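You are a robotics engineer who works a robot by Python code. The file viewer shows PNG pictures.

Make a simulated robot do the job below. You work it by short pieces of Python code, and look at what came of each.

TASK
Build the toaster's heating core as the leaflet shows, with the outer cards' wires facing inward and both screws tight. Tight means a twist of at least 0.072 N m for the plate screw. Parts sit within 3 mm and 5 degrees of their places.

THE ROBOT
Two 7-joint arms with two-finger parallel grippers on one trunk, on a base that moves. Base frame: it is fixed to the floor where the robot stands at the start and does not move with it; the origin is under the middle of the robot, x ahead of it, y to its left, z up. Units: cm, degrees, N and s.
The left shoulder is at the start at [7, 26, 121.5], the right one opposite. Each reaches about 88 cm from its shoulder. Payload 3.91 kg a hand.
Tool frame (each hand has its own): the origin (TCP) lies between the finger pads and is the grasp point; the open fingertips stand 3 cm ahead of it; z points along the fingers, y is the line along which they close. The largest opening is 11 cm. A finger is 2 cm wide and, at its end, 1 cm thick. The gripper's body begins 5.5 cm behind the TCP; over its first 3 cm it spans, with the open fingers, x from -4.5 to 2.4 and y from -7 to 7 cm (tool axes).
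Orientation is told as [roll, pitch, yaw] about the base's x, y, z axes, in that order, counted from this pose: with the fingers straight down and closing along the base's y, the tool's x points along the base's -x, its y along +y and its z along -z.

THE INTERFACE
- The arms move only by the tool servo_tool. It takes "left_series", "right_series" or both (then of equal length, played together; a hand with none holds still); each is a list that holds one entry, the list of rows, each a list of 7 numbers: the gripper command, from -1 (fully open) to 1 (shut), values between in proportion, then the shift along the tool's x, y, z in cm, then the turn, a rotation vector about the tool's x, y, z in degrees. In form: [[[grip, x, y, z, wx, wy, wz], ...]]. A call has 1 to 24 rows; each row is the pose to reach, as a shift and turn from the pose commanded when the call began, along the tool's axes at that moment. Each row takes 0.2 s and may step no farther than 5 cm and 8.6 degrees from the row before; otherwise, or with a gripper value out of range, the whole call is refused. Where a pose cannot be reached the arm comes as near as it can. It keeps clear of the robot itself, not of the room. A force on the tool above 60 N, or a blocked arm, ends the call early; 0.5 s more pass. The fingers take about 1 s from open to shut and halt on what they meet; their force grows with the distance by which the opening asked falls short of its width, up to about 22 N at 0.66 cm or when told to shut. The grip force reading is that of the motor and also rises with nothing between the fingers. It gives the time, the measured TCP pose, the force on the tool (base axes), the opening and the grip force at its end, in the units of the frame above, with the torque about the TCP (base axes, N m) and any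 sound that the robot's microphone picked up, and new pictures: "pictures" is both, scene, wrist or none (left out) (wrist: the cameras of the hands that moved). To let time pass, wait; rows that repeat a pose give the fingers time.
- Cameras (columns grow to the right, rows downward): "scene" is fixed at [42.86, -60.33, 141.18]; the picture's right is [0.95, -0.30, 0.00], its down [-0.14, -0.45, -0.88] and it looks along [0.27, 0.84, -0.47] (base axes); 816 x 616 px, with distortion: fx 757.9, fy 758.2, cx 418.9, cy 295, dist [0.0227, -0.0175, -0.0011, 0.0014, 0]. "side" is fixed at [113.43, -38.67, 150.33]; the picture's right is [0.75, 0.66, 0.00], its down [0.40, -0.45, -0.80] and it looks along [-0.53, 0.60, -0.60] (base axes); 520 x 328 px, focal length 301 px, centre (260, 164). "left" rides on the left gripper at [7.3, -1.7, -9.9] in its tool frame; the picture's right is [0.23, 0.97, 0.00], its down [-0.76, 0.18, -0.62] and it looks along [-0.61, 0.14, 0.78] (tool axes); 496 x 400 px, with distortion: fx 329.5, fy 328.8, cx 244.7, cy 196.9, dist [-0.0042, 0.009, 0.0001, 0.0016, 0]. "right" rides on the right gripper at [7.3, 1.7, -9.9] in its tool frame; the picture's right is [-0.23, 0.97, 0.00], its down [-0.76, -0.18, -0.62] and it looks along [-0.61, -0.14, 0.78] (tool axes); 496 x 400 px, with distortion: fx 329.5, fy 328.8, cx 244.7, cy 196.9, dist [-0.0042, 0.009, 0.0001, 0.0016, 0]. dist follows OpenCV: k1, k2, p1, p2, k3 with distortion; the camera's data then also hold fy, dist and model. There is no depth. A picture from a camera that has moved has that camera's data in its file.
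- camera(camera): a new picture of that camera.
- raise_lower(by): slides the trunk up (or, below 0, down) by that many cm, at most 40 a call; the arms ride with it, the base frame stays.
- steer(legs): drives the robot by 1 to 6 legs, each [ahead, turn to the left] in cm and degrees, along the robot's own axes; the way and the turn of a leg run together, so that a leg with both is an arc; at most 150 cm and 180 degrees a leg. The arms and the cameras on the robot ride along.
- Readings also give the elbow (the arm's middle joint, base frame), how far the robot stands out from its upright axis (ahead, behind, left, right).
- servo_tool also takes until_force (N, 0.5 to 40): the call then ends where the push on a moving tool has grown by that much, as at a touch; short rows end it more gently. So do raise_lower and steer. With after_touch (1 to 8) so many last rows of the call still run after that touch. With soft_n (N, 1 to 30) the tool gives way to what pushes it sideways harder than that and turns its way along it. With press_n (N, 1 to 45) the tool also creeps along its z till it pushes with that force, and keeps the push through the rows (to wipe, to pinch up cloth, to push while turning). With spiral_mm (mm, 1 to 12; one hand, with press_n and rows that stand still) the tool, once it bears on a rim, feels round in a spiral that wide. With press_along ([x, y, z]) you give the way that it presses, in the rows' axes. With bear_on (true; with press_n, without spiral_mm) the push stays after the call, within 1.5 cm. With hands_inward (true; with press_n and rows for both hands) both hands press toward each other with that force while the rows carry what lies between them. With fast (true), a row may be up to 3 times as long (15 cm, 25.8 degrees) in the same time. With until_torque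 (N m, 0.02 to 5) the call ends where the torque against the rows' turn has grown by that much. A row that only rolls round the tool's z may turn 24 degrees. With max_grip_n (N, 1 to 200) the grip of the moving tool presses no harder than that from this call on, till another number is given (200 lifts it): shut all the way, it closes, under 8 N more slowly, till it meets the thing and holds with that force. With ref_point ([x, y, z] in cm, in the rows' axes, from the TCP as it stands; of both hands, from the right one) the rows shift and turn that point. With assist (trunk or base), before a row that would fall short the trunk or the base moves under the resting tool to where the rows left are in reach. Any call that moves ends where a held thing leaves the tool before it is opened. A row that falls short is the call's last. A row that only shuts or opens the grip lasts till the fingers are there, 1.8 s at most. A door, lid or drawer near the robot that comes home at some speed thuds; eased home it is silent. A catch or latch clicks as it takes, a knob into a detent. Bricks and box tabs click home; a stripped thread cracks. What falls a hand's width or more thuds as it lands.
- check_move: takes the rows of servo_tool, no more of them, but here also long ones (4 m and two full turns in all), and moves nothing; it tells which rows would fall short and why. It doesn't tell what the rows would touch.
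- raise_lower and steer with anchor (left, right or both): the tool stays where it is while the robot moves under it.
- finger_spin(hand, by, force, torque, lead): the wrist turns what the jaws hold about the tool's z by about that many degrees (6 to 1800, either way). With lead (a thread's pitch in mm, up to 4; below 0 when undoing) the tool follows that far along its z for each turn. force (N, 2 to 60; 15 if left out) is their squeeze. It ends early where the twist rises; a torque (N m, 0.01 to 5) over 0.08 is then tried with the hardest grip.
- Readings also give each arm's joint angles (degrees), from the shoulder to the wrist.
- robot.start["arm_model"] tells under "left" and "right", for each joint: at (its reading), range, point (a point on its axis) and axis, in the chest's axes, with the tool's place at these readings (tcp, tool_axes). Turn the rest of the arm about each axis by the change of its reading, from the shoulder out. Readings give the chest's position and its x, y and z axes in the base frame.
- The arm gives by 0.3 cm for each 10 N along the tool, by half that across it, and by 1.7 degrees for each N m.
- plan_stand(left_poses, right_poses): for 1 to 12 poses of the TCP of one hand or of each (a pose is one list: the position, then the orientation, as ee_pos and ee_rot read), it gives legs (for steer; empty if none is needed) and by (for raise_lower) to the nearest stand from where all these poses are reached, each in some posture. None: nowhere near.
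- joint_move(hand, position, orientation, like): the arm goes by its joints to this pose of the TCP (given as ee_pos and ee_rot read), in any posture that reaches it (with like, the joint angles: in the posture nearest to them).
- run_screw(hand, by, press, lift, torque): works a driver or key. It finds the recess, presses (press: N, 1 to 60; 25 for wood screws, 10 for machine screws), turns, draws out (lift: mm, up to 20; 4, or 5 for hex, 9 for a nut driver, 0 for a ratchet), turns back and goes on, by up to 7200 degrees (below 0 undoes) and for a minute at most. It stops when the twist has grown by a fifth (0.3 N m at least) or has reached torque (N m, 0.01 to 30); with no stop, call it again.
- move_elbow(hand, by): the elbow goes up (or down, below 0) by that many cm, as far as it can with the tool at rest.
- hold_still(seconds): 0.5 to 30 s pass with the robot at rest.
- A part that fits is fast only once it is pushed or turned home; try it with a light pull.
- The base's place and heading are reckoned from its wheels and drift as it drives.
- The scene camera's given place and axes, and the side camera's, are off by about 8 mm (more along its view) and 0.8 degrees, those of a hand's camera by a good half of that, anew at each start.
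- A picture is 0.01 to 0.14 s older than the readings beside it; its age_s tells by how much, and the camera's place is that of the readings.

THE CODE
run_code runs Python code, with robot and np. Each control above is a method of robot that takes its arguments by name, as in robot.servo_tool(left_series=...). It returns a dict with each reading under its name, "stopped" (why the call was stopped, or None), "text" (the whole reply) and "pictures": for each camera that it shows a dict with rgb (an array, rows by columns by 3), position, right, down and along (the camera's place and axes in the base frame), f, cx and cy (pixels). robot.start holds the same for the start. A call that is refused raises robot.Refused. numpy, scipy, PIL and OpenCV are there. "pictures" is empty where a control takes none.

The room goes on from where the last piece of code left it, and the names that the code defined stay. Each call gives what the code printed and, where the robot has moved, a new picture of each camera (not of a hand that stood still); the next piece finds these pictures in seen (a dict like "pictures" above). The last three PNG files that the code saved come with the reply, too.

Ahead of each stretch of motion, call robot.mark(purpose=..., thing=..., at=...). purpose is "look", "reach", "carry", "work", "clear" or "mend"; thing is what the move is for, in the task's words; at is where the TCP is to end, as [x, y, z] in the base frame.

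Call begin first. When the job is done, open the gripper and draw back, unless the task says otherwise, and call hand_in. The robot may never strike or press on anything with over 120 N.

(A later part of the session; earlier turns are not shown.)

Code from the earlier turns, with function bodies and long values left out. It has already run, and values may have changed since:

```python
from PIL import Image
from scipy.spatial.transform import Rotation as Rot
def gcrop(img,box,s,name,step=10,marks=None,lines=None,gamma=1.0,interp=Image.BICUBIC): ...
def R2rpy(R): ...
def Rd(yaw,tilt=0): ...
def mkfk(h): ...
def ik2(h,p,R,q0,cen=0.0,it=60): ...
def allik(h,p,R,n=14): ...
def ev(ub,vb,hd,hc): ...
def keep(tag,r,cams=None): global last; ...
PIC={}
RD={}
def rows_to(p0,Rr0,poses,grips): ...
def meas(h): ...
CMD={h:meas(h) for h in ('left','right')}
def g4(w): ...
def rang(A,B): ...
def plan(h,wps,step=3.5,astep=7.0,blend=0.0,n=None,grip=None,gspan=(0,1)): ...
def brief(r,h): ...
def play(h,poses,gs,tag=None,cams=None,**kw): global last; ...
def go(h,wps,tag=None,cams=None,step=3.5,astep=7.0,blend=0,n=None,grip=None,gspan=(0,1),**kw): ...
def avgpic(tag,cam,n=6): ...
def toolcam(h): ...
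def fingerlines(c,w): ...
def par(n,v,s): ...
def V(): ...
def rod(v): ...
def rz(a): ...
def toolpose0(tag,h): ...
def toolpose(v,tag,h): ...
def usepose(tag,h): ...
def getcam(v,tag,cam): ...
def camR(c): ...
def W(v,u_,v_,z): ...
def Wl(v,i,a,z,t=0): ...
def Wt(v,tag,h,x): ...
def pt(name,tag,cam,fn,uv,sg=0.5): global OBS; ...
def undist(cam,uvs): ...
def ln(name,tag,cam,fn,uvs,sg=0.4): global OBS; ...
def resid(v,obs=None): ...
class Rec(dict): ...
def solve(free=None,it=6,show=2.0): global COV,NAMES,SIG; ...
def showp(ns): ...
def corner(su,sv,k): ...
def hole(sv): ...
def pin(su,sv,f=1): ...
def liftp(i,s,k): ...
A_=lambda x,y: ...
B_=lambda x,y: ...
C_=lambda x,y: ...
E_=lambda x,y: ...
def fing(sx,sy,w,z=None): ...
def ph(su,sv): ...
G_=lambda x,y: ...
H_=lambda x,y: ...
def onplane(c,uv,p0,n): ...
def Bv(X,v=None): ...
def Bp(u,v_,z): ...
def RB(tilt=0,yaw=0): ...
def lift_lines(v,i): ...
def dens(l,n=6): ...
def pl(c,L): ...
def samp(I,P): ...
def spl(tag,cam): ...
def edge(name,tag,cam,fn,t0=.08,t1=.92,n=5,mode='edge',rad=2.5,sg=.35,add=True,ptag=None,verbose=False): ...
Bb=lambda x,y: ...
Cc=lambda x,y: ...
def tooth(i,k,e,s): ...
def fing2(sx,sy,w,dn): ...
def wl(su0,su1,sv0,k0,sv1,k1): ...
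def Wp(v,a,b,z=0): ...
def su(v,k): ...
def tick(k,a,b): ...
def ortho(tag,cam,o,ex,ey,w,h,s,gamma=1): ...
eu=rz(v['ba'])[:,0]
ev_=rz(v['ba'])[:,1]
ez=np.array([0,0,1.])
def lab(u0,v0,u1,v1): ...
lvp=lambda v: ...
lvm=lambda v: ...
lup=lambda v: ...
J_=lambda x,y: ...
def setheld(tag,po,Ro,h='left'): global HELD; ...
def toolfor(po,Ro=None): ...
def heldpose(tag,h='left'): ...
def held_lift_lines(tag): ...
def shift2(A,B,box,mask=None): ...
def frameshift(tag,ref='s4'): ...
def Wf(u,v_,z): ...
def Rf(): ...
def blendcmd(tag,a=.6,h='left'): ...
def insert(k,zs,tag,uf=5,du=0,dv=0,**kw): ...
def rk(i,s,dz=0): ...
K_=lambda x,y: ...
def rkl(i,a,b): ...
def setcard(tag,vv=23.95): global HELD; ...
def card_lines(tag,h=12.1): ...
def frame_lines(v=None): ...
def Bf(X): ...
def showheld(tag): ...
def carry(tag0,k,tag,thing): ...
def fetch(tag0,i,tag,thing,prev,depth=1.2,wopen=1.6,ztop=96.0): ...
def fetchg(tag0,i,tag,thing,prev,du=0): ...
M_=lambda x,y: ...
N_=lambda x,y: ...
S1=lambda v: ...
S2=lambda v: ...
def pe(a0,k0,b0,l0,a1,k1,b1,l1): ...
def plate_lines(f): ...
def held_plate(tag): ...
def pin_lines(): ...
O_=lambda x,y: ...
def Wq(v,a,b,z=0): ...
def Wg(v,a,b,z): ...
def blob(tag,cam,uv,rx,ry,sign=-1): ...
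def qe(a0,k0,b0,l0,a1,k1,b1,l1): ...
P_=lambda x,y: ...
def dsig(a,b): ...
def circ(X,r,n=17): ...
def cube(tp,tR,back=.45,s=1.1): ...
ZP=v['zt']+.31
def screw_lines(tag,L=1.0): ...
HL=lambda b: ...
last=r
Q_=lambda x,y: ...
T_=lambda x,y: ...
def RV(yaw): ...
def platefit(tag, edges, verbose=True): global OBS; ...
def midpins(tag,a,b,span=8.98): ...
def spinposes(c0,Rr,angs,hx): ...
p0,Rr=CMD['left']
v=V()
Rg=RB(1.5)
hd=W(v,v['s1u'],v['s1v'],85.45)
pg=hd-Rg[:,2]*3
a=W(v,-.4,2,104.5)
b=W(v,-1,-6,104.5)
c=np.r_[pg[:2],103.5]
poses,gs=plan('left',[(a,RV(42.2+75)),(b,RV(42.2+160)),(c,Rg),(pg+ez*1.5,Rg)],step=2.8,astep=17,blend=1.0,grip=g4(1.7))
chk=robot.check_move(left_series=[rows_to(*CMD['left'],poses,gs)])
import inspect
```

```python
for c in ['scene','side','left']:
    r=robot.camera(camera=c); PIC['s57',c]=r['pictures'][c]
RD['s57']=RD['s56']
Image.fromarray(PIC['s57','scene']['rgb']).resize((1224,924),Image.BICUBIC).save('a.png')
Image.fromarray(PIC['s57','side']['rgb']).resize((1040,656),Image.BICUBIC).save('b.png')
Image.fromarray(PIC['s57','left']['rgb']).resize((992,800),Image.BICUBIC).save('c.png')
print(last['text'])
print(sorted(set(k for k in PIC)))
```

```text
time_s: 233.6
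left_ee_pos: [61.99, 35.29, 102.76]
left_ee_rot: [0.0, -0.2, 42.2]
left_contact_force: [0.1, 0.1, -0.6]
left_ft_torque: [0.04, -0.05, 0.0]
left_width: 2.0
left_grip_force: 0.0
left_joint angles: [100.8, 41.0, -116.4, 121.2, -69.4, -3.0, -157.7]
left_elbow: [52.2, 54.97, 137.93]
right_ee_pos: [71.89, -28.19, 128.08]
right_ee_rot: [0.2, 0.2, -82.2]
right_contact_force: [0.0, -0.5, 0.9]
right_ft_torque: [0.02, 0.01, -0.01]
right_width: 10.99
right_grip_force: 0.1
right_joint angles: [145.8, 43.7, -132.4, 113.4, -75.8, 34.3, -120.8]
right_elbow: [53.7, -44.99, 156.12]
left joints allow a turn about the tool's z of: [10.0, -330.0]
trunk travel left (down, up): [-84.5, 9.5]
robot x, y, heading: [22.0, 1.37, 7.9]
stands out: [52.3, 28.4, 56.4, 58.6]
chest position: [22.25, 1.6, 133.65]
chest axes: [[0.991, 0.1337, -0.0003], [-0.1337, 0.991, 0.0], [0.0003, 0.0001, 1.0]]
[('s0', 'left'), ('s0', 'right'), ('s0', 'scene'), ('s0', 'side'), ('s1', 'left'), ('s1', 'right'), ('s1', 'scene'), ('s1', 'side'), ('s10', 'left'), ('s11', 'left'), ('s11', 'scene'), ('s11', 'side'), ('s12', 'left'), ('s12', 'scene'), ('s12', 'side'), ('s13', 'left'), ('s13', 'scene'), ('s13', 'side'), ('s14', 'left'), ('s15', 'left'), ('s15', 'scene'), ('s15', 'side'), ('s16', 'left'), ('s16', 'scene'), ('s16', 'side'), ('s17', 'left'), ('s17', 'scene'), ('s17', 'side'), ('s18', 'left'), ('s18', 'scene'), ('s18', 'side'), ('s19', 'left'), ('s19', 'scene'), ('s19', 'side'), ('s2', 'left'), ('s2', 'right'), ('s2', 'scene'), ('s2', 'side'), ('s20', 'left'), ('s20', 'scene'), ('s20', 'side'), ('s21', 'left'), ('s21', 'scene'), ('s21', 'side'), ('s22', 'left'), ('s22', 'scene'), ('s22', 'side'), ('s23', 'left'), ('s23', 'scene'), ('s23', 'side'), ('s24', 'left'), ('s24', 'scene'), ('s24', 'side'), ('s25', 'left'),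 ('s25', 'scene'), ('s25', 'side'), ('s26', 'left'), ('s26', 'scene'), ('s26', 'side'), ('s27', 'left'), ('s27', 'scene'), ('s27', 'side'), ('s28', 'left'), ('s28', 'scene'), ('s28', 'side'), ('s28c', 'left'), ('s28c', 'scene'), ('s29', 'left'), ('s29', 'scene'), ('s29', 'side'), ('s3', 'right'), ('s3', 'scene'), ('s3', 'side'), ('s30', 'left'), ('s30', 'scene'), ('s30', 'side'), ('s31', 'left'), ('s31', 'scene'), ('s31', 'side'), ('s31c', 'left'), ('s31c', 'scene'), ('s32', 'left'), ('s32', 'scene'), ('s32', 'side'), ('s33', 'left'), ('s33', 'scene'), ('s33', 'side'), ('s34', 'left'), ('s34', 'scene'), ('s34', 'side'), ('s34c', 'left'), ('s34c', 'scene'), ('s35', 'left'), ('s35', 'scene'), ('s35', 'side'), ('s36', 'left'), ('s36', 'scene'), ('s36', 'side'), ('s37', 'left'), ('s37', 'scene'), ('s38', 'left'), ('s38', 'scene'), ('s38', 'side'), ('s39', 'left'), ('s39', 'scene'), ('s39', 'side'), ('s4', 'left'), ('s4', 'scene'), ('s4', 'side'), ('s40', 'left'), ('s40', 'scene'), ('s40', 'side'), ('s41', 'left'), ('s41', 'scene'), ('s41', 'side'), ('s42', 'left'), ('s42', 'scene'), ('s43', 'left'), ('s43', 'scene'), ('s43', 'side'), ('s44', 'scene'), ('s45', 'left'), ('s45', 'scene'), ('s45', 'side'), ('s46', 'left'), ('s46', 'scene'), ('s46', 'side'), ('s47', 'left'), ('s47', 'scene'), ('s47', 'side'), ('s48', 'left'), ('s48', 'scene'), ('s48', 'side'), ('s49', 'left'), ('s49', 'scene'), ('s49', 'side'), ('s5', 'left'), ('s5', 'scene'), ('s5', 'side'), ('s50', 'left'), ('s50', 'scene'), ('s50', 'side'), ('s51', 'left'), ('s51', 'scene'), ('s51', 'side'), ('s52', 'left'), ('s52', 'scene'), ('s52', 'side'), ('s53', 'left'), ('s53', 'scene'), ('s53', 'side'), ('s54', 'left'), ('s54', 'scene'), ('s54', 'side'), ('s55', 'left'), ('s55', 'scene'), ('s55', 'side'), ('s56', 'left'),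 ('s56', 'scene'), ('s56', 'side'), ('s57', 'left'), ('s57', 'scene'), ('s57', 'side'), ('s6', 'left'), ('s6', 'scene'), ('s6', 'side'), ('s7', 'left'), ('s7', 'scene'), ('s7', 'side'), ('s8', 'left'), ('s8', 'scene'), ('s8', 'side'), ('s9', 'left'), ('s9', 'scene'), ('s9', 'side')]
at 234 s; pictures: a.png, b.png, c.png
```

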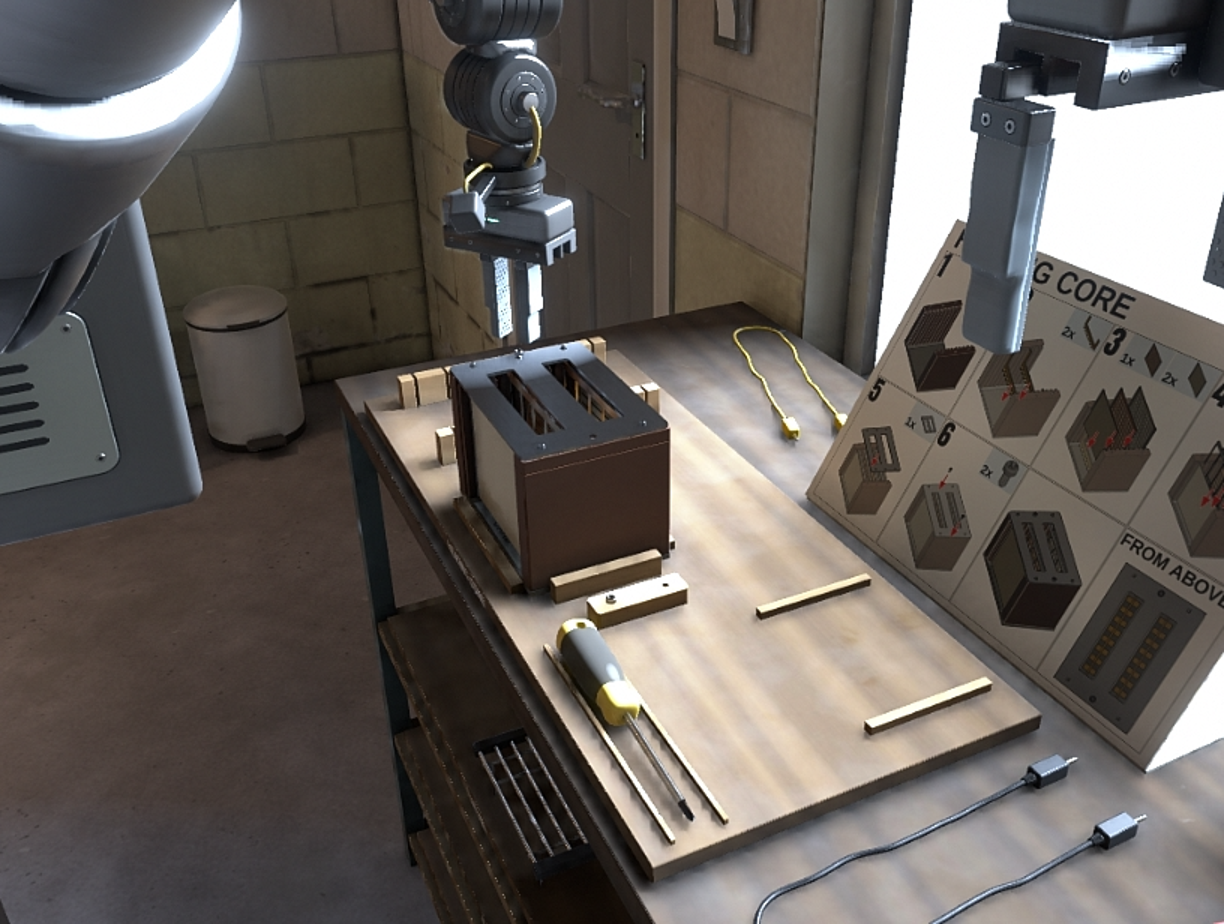

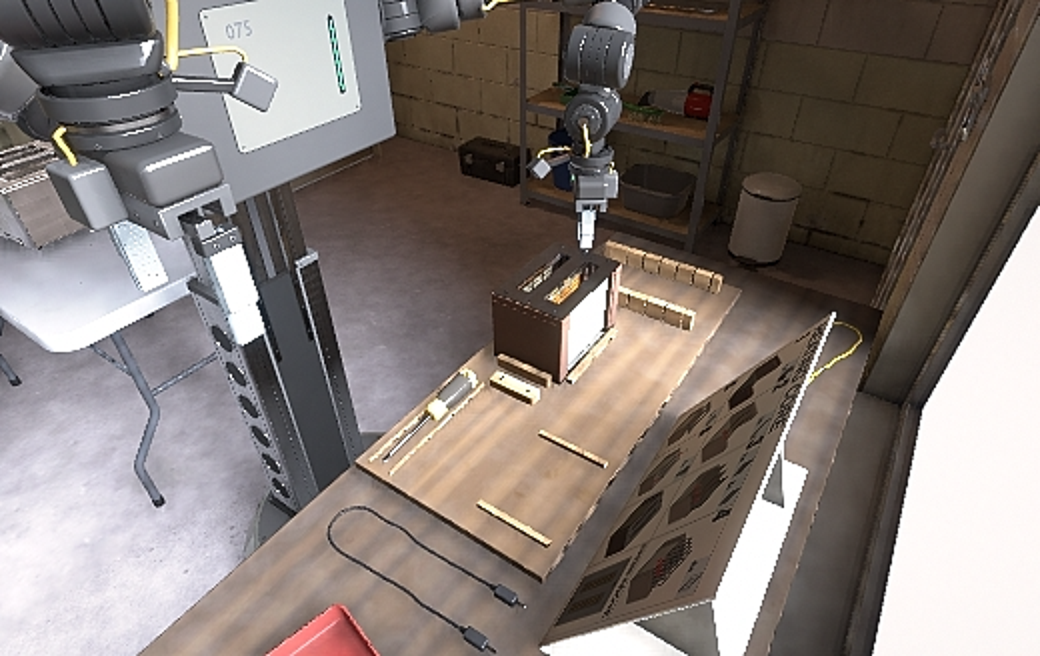

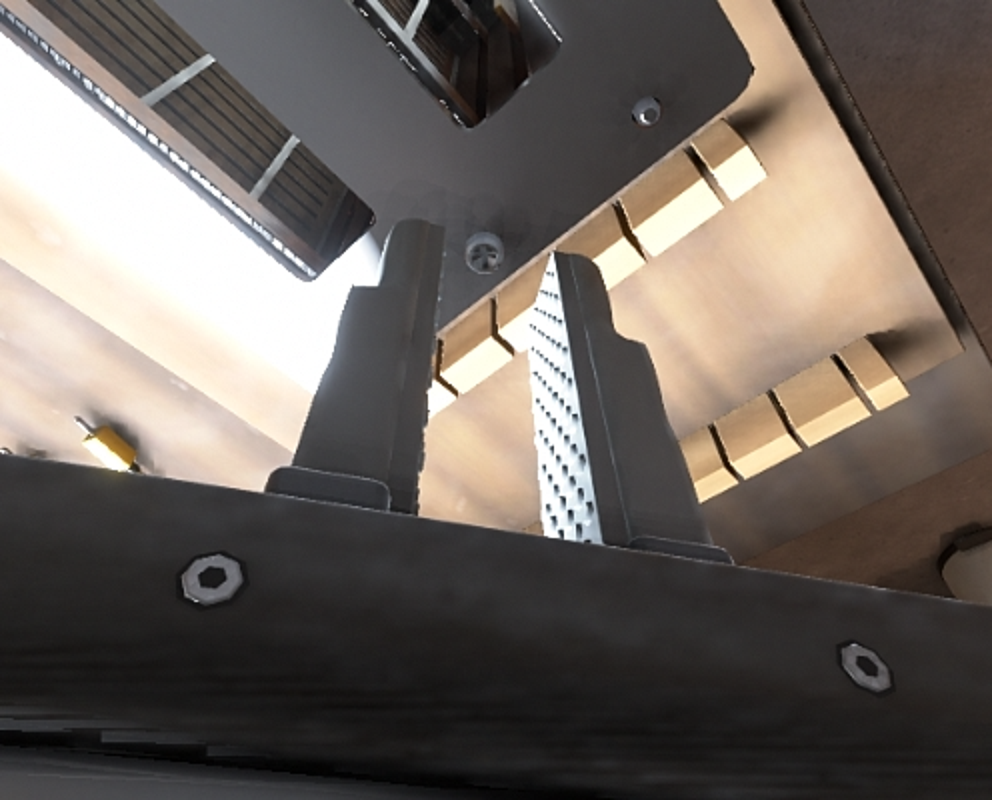

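```python
def rows_to(p0,Rr0,poses,grips):
    out=[];prev=np.zeros(3)
    for (p,R),g in zip(poses,grips):
        w=Rot.from_matrix(Rr0.T@R).as_rotvec(degrees=True);n=np.linalg.norm(w)
        if n>1e-6:
            alt=w*(1-360/n)
            if np.linalg.norm(alt-prev)<np.linalg.norm(w-prev): w=alt
        prev=w
        out.append([float(g)]+list(map(float,Rr0.T@(p-p0)))+list(map(float,w)))
    return out
rows=rows_to(*CMD['left'],poses,gs)
print(np.round(rows,2))
r=robot.check_move(left_series=[rows]);print(r['text'])
print(Bv(CMD['left'][0]),R2rpy(CMD['left'][1]))
```

```text
[[   0.64    0.09   -0.12   -0.04   -0.      0.     -1.72]
 [   0.64    0.36   -0.5    -0.17   -0.01    0.01   -6.9 ]
 [   0.64    0.8    -1.12   -0.38   -0.03    0.03  -15.51]
 [   0.65    1.43   -1.99   -0.67   -0.05    0.06  -27.58]
 [   0.65    2.23   -3.11   -1.05   -0.08    0.09  -43.02]
 [   0.65    3.09   -4.3    -1.45   -0.11    0.12  -59.57]
 [   0.65    3.99   -5.5    -1.73   -0.14    0.15  -76.12]
 [   0.65    4.94   -6.72   -1.83   -0.16    0.13  -92.67]
 [   0.66    5.92   -7.93   -1.84   -0.19    0.11 -109.22]
 [   0.66    6.9    -9.15   -1.84   -0.21    0.09 -125.76]
 [   0.66    7.88  -10.36   -1.84   -0.24    0.06 -142.31]
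 [   0.66    8.9   -11.65   -1.79   -0.26    0.03 -158.86]
 [   0.67   10.    -13.05   -1.64    0.16   -0.24 -175.41]
 [   0.67   11.16  -14.53   -1.43    0.7    -0.58 -191.95]
 [   0.67   12.32  -16.01   -1.21    1.34   -0.99 -208.49]
 [   0.67   13.41  -17.41   -0.84    2.13   -1.48 -225.02]
 [   0.68   14.05  -18.23    0.49    2.71   -1.85 -235.41]
 [   0.68   14.22  -18.43    2.88    2.71   -1.85 -235.41]
 [   0.68   14.22  -18.42    5.6     2.71   -1.85 -235.41]
 [   0.68   14.23  -18.42    8.15    2.71   -1.85 -235.41]
 [   0.68   14.24  -18.42   10.14    2.71   -1.85 -235.41]
 [   0.69   14.24  -18.42   11.56    2.71   -1.85 -235.41]
 [   0.69   14.25  -18.42   12.41    2.71   -1.85 -235.41]
 [   0.69   14.25  -18.42   12.69    2.71   -1.85 -235.41]]
every row is in reach
[ -0.263   8.67  102.682] [-0.014 -0.186 42.21 ]
at 234 s; pictures: scene, side
```

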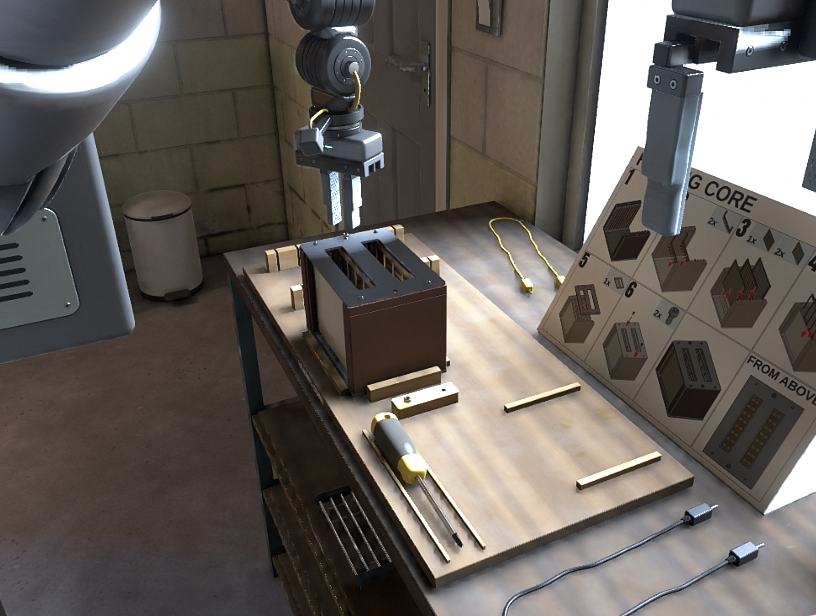

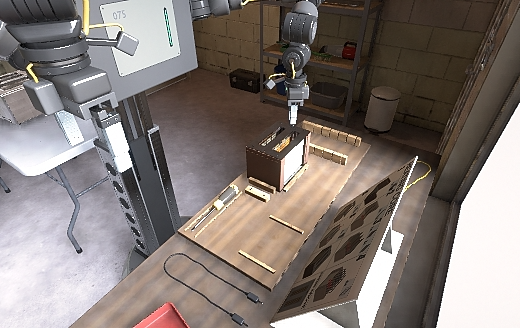

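```python
robot.mark(purpose='reach',thing='second plate screw',at=list(map(float,pg)))
r=play('left',poses,gs,'s58',fast=True)
avgpic('s58','left',5)
v=V();c=getcam(v,'s58','left');tp,tR=toolpose(v,'s58','left')
print(Bv(tp),R2rpy(tR))
hz=85.45
ln_=[circ(W(v,v['s1u'],v['s1v'],z),0.465) for z in (hz,hz+0.37)]
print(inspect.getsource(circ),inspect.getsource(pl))
gcrop(PIC['s58','left']['rgb'],(190,90,300,190),8,'a.png',lines=pl(c,ln_))
Image.fromarray(PIC['s58','left']['rgb']).resize((992,800),Image.BICUBIC).save('c.png')
```

```text
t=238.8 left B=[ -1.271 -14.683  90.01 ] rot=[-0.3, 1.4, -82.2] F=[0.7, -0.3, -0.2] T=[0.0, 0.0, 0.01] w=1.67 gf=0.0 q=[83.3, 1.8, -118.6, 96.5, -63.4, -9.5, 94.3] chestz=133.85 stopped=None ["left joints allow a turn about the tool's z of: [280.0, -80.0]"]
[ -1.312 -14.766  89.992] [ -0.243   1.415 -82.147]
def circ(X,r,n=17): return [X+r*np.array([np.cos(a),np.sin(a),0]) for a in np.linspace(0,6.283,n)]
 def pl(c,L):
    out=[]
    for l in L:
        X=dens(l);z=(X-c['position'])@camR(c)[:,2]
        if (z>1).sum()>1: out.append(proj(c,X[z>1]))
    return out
at 239 s; pictures: scene, left, side, a.png, c.png
```

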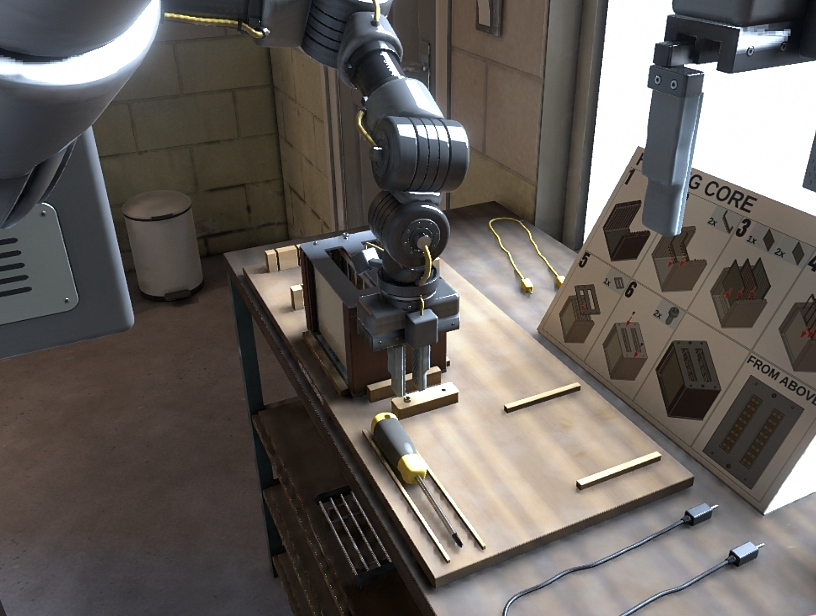

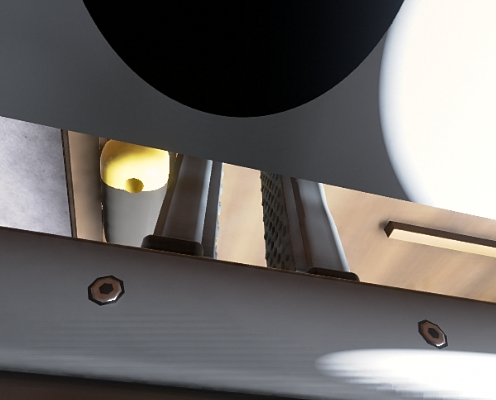

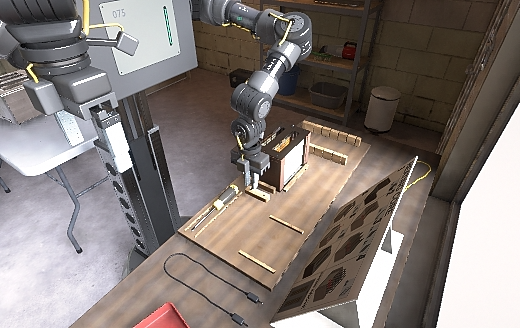

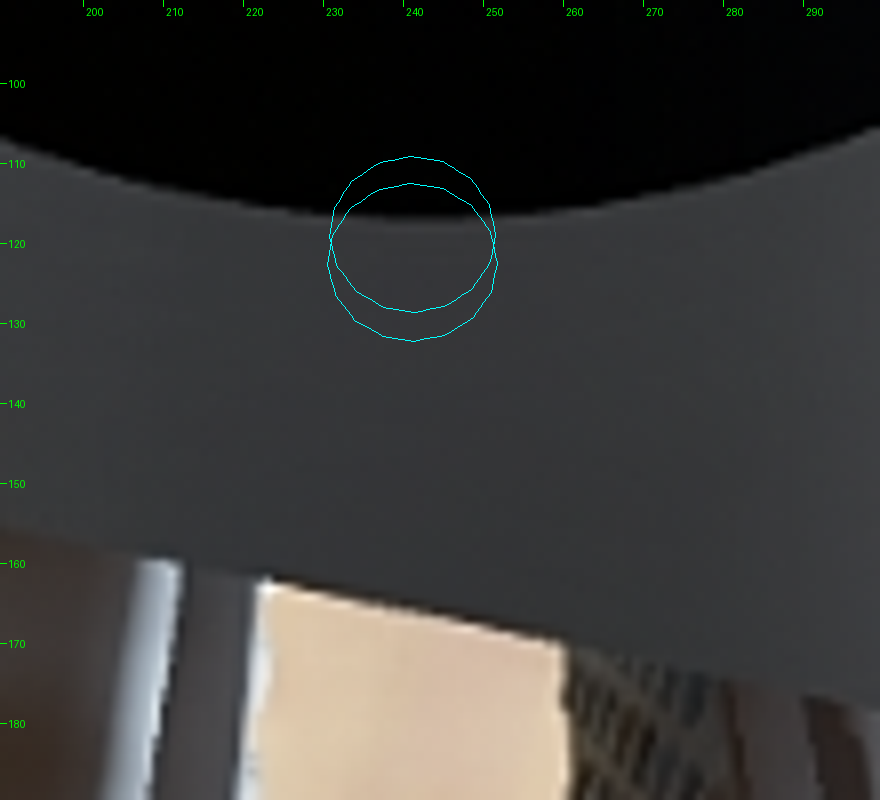

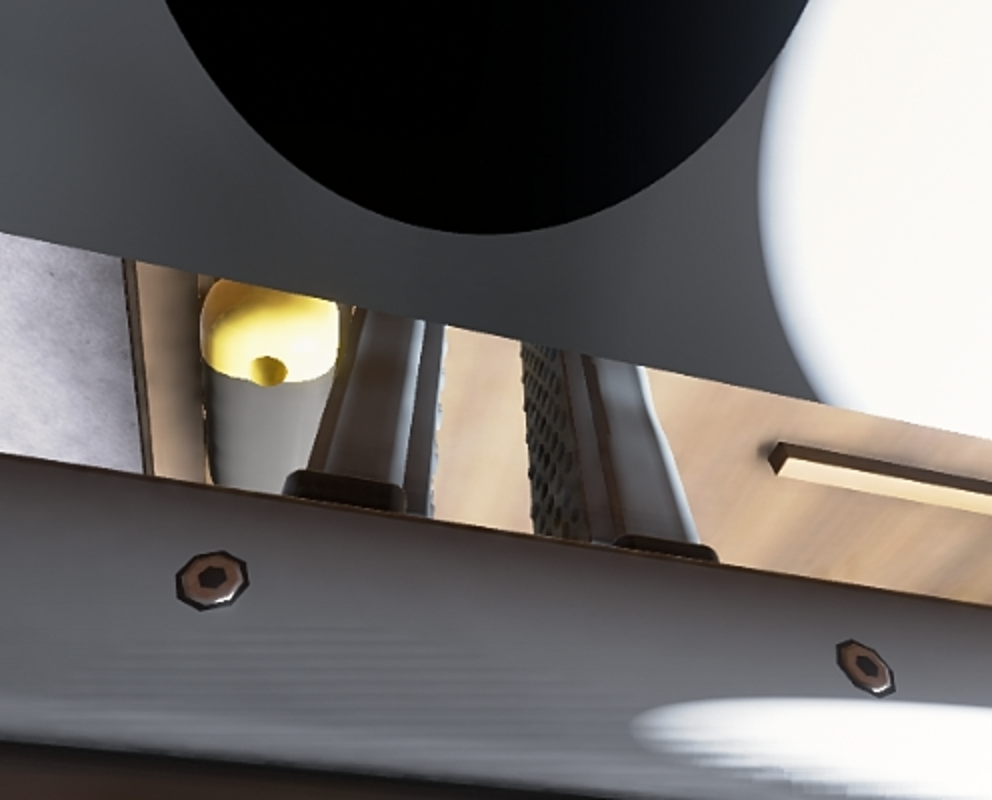

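```python
avgpic('s58','scene',6)
v=V();c=getcam(v,'s58','scene')
tp,tR=toolpose(v,'s58','left')
L=[circ(W(v,v['s1u'],v['s1v'],z),0.465) for z in (hz,hz+0.37)]
w=last['left_width']/2
for s in(-1,1):
    L.append([tp+tR@np.array(q) for q in [(-1,s*w,3),(1,s*w,3),(1,s*(w+1),3),(-1,s*(w+1),3),(-1,s*w,3),(-1,s*w,0)]])
gcrop(PIC['s58','scene']['rgb'],(375,355,465,425),10,'a.png',lines=pl(c,L))
ims=[PIC[t,'left']['rgb'] for t in ['s45','s46','s47','s48','s49','s50']]
Image.fromarray(np.vstack([np.hstack(ims[:3]),np.hstack(ims[3:])])).save('b.png')
for t in ['s45','s46','s47','s48','s49','s50','s51','s52','s53','s54','s55','s56']:
    p,R=toolpose(v,t,'left');print(t,Bv(p).round(2),R2rpy(R).round(1),RD[t]['left_width'],RD[t]['left_contact_force'])
print(v['s1u'],v['s1v'],v.get('s2u'),v.get('s2v'),v.get('s0u'),v.get('s0v'))
```

```text
s45 [  3.41 -14.51  88.38] [  0.    1.4 -82.3] 0.83 [-0.5, 0.2, 0.9]
s46 [ -0.08   8.59 102.68] [  0.1   0.8 -82.3] 0.83 [0.3, 0.3, 0.4]
s47 [  0.01   8.61 101.4 ] [  0.1   0.7 -82.3] 0.83 [-0.3, 0.3, -0.4]
s48 [ -0.     8.66 101.46] [  -0.7    0.4 -132.6] 0.02 [-0.2, 0.4, 0.9]
s49 [ -0.01   8.61 101.79] [  -0.8    0.4 -132.5] 2.4 [-0.8, 0.0, -0.2]
s50 [ -0.19   8.57 100.79] [  -0.1    0.2 -132.5] 2.4 [-0.5, -0.6, 0.7]
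s51 [ -0.19   8.61 100.8 ] [  -0.2    0.1 -132.5] 0.81 [0.5, -0.3, -0.6]
s52 [ -0.13   8.57 100.83] [  0.1   0.3 -77.4] 0.81 [-0.5, 1.8, -0.4]
s53 [ -0.25   8.55 100.6 ] [-0.3  0.2 41.9] 0.8 [0.0, -2.2, 1.7]
s54 [ -0.16   8.62 100.64] [-0.2  0.3 42.2] 0.81 [-0.6, -1.0, -2.1]
s55 [ -0.09   8.65 100.8 ] [-0.3  0.3 42.2] 0.81 [-1.1, -0.9, -3.0]
s56 [ -0.26   8.67 102.68] [-0.  -0.2 42.2] 2.0 [0.1, 0.1, -0.6]
-1.5083798894183849 -14.484556508301605 3.467062851631724 -14.484325532135871 None None
at 239 s; pictures: a.png, b.png
```

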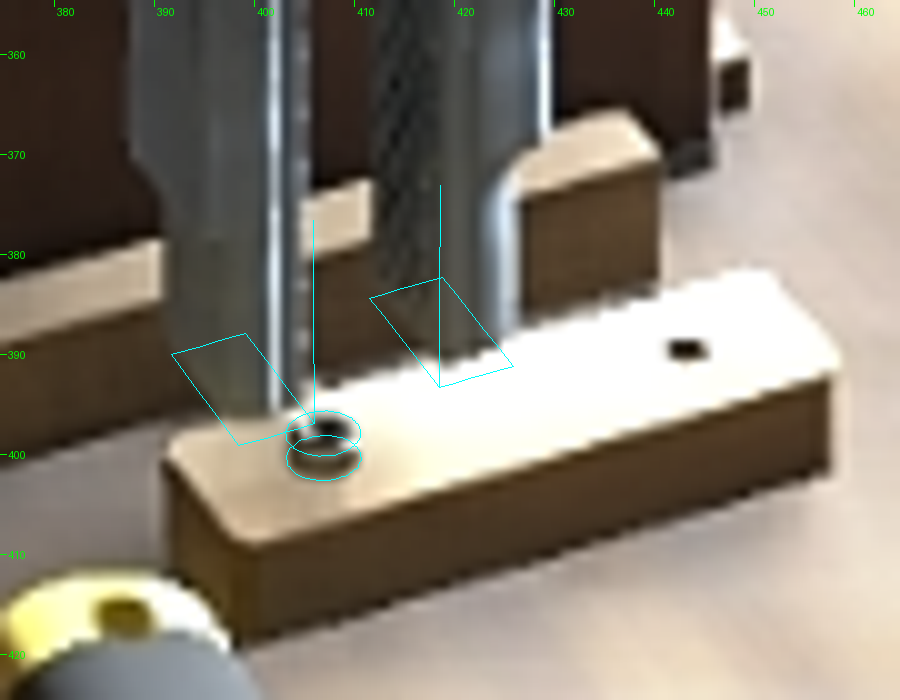

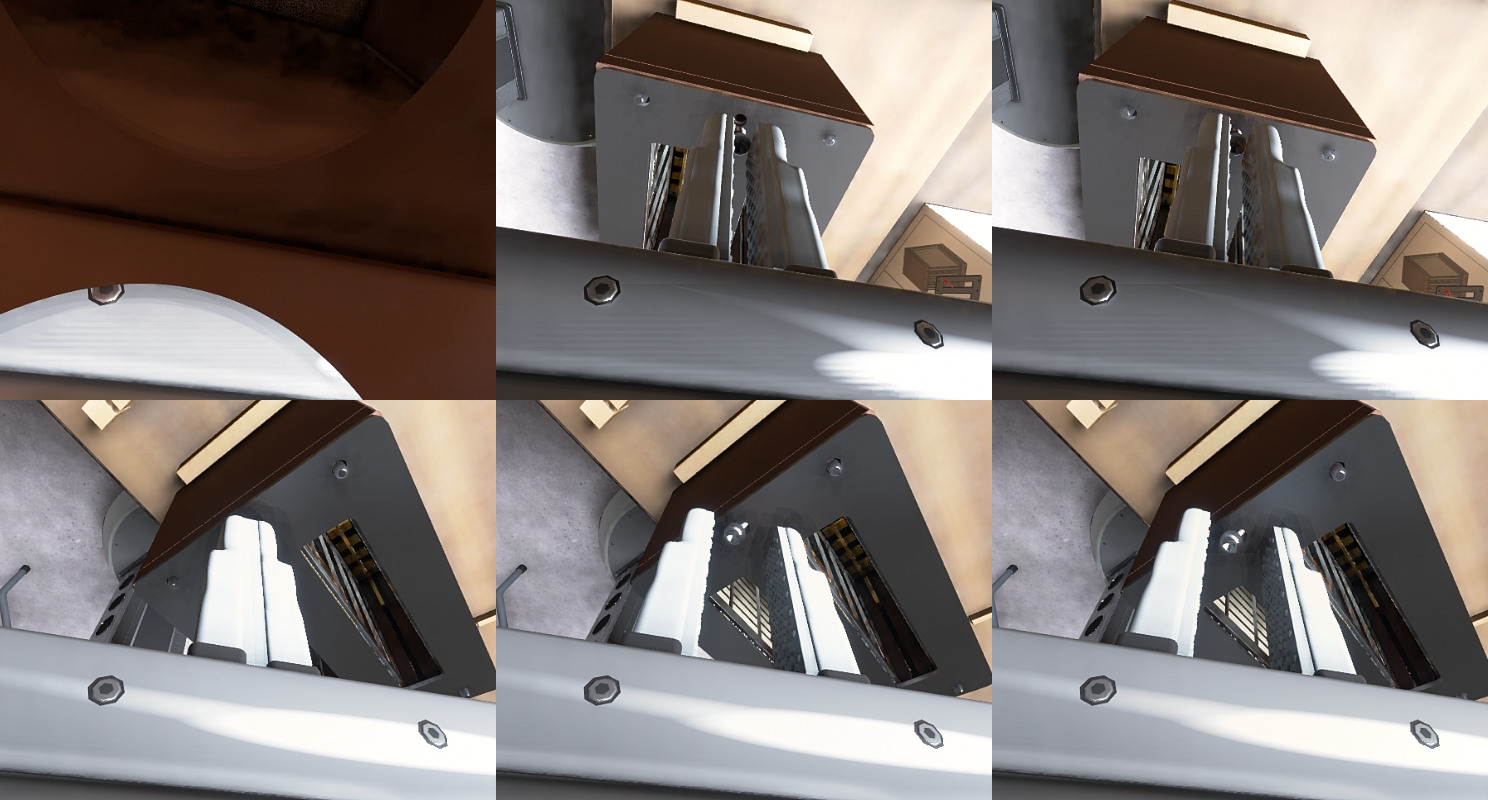

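```python
blendcmd('s58',0.8)
print(Bv(CMD['left'][0]))
pe=pg-0.1*ez
r=go('left',[(pg+0.75*ez,Rg),(pe,Rg)],n=7,until_force=2.5)
p_,R_=meas('left');print(Bv(p_))
keep('s59a',r,['scene'])
tp,tR=toolpose(V(),'s59a','left');print(Bv(tp),R2rpy(tR))
```

```text
[ -1.351 -14.725  89.984]
t=240.5 left B=[ -1.421 -14.522  88.43 ] rot=[-0.3, 1.4, -82.2] F=[-0.3, 0.2, 0.1] T=[0.0, -0.04, 0.02] w=1.67 gf=0.0 q=[81.5, 1.8, -119.5, 94.9, -62.4, -10.7, 92.9] chestz=133.85 stopped=None ["left joints allow a turn about the tool's z of: [270.0, -80.0]"]
[ -1.421 -14.522  88.43 ]
[ -1.421 -14.522  88.43 ] [ -0.3   1.4 -82.2]
at 240 s; pictures: scene, left, side
```

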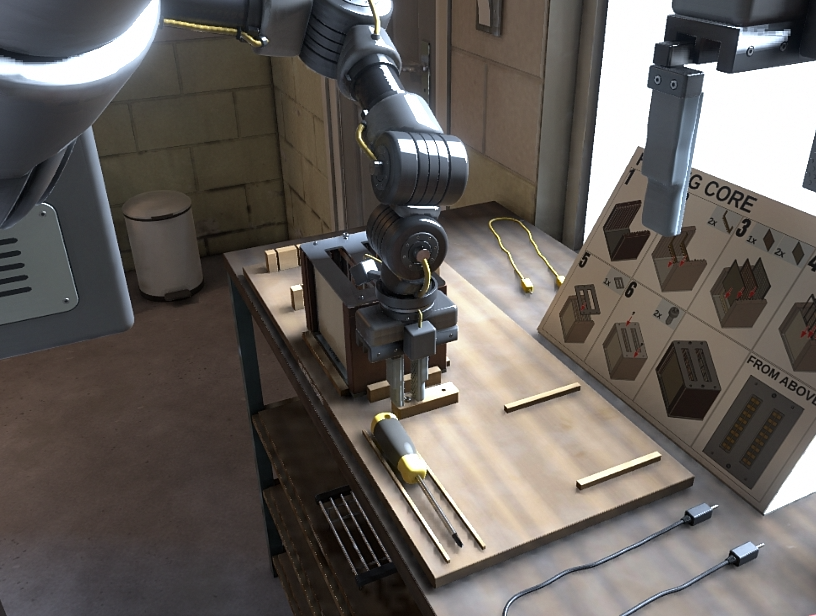

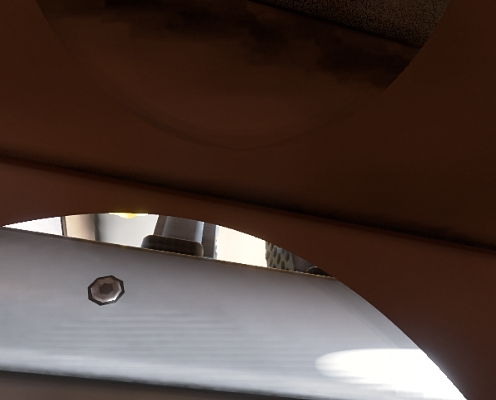

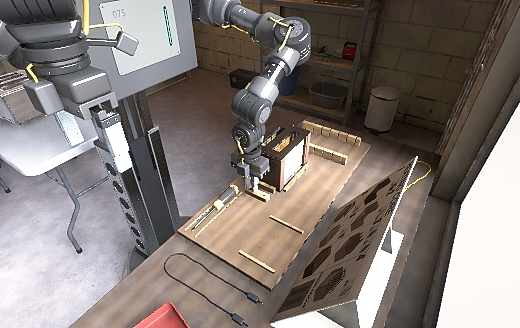

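```python
p0,R0_=CMD['left']
r=play('left',[(p0-0.05*eu-0.03*ez,R0_)],[1.0],'s59',max_grip_n=200)
gcrop(PIC['s59','scene']['rgb'],(375,355,465,425),10,'a.png')
```

```text
t=241.0 left B=[ -1.442 -14.529  88.42 ] rot=[-0.2, 1.4, -82.2] F=[0.6, -0.5, 2.6] T=[0.0, -0.01, -0.03] w=0.77 gf=21.8 q=[81.5, 1.8, -119.5, 94.9, -62.4, -10.8, 92.9] chestz=133.86 stopped=None ["left joints allow a turn about the tool's z of: [270.0, -80.0]"]
at 241 s; pictures: scene, left, side, a.png
```

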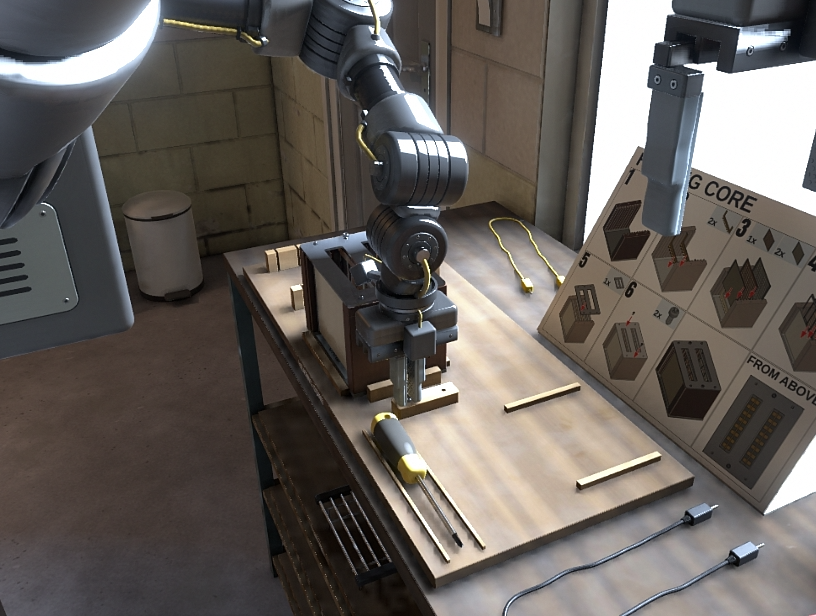

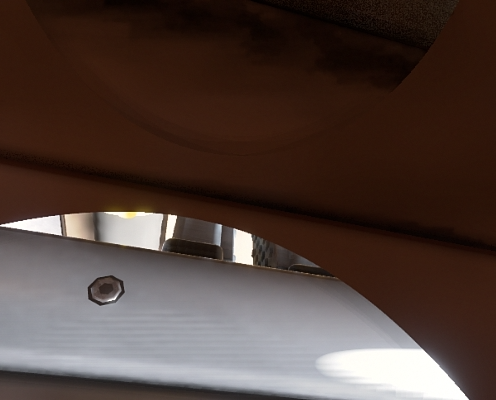

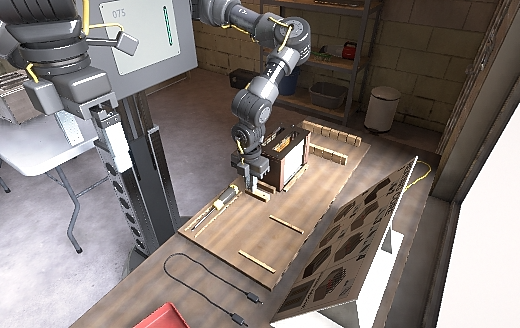

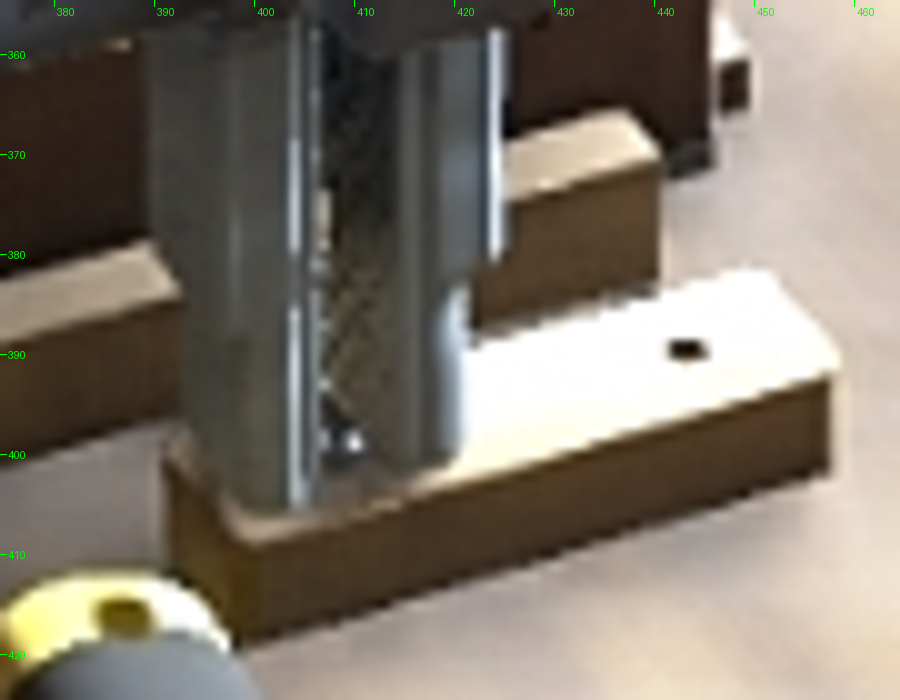

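```python
v=V()
hB=Wf(0,-v['vh'],ZP)-0.07*eu-0.05*ev_
Rh=RB(1.0)
ph=hB+2.07*ez-Rh@np.array([0,0,3.0])
robot.mark(purpose='carry',thing='second plate screw',at=list(map(float,ph-1.7*ez)))
p0,R0_=CMD['left']
wps=[(p0+3*ez,R0_),(p0+15.2*ez,R0_),(ph+0.9*ez,Rh),(ph,Rh)]
poses,gs=plan('left',wps,step=2.2,blend=0.9)
# gentle start out of the block's hole
print(len(poses));print(np.round([Bv(p[0]) for p in poses],2))
r=play('left',poses,gs,'s60')
avgpic('s60','left',8)
tp,tR=toolpose(V(),'s60','left');print(Bf(tp),R2rpy(tR))
gcrop(PIC['s60','left']['rgb'],(120,70,370,190),5,'a.png',gamma=.7)
gcrop(PIC['s60','left']['rgb'],(215,100,275,165),14,'b.png',gamma=.6,step=5)
```

```text
14
[[ -1.56 -14.56  88.67]
 [ -1.56 -14.56  89.72]
 [ -1.56 -14.56  91.47]
 [ -1.56 -14.56  93.43]
 [ -1.56 -14.56  95.4 ]
 [ -1.56 -14.56  97.37]
 [ -1.56 -14.56  99.34]
 [ -1.56 -14.56 101.3 ]
 [ -1.45 -14.14 102.84]
 [ -1.13 -12.87 103.51]
 [ -0.65 -10.99 103.56]
 [ -0.26  -9.48 103.4 ]
 [ -0.09  -8.81 103.04]
 [ -0.09  -8.81 102.69]]
t=244.2 left B=[ -0.003  -8.921 102.74 ] rot=[0.2, 1.1, -82.2] F=[0.1, -0.3, 0.2] T=[0.02, -0.02, -0.02] w=0.78 gf=21.8 q=[98.1, 13.5, -111.4, 113.6, -70.1, -0.5, 98.6] chestz=133.62 stopped=None ["left joints allow a turn about the tool's z of: [270.0, -70.0]"]
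[ -0.08   -8.862 102.708] [  0.183   1.099 -82.19 ]
at 244 s; pictures: scene, left, side, a.png, b.png
```

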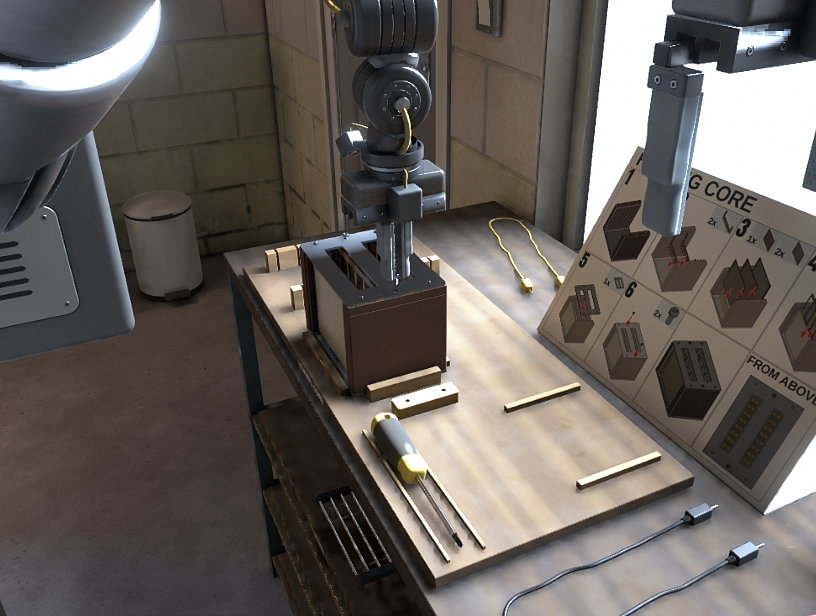

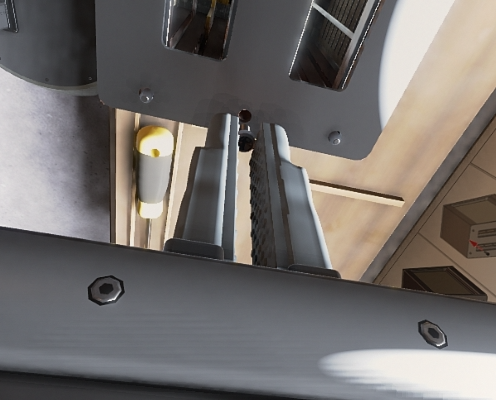

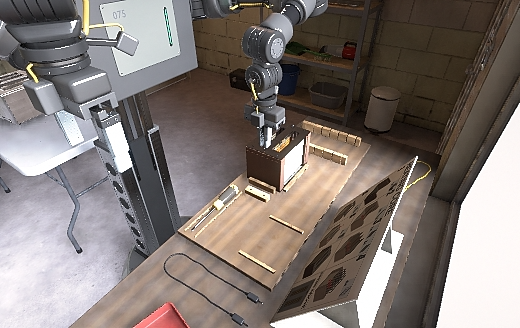

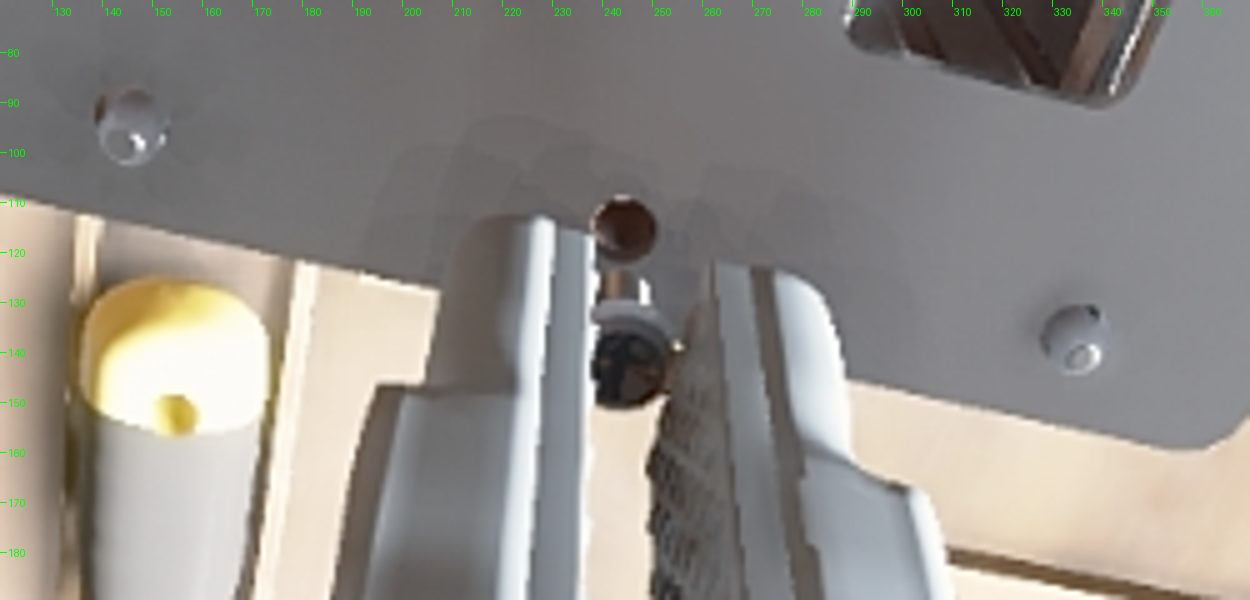

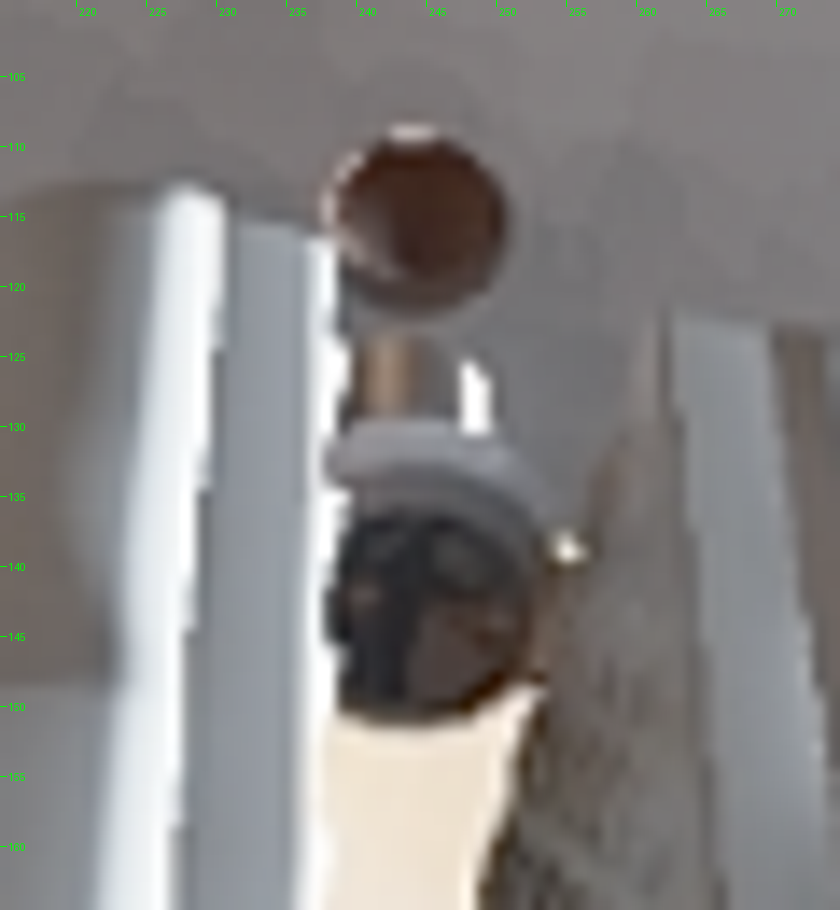

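```python
gcrop(PIC['s46','left']['rgb'],(215,100,275,165),14,'a.png',gamma=.6,step=5)
i1=gcrop(PIC['s60','left']['rgb'],(132,82,162,112),16,'b.png',gamma=.7,step=5)
i2=gcrop(PIC['s60','left']['rgb'],(320,124,350,154),16,'b.png',gamma=.7,step=5)
Image.fromarray(np.hstack([np.asarray(i1),np.asarray(i2)])).save('b.png')
v=V();c=getcam(v,'s60','left');tp,tR=toolpose(v,'s60','left')
def tcirc(x,y,z,r): return [tp+tR@np.array([x+r*np.cos(a),y+r*np.sin(a),z]) for a in np.linspace(0,6.283,25)]
L=[tcirc(0,0,2.98,.465),tcirc(0,0,2.62,.40),tcirc(0,0,3.98,.25),circ(Wf(0,-v['vh'],ZP),.3)]
gcrop(PIC['s60','left']['rgb'],(215,100,275,165),14,'c.png',gamma=.6,step=5,lines=pl(c,L))
```

```text
at 244 s; pictures: a.png, b.png, c.png
```

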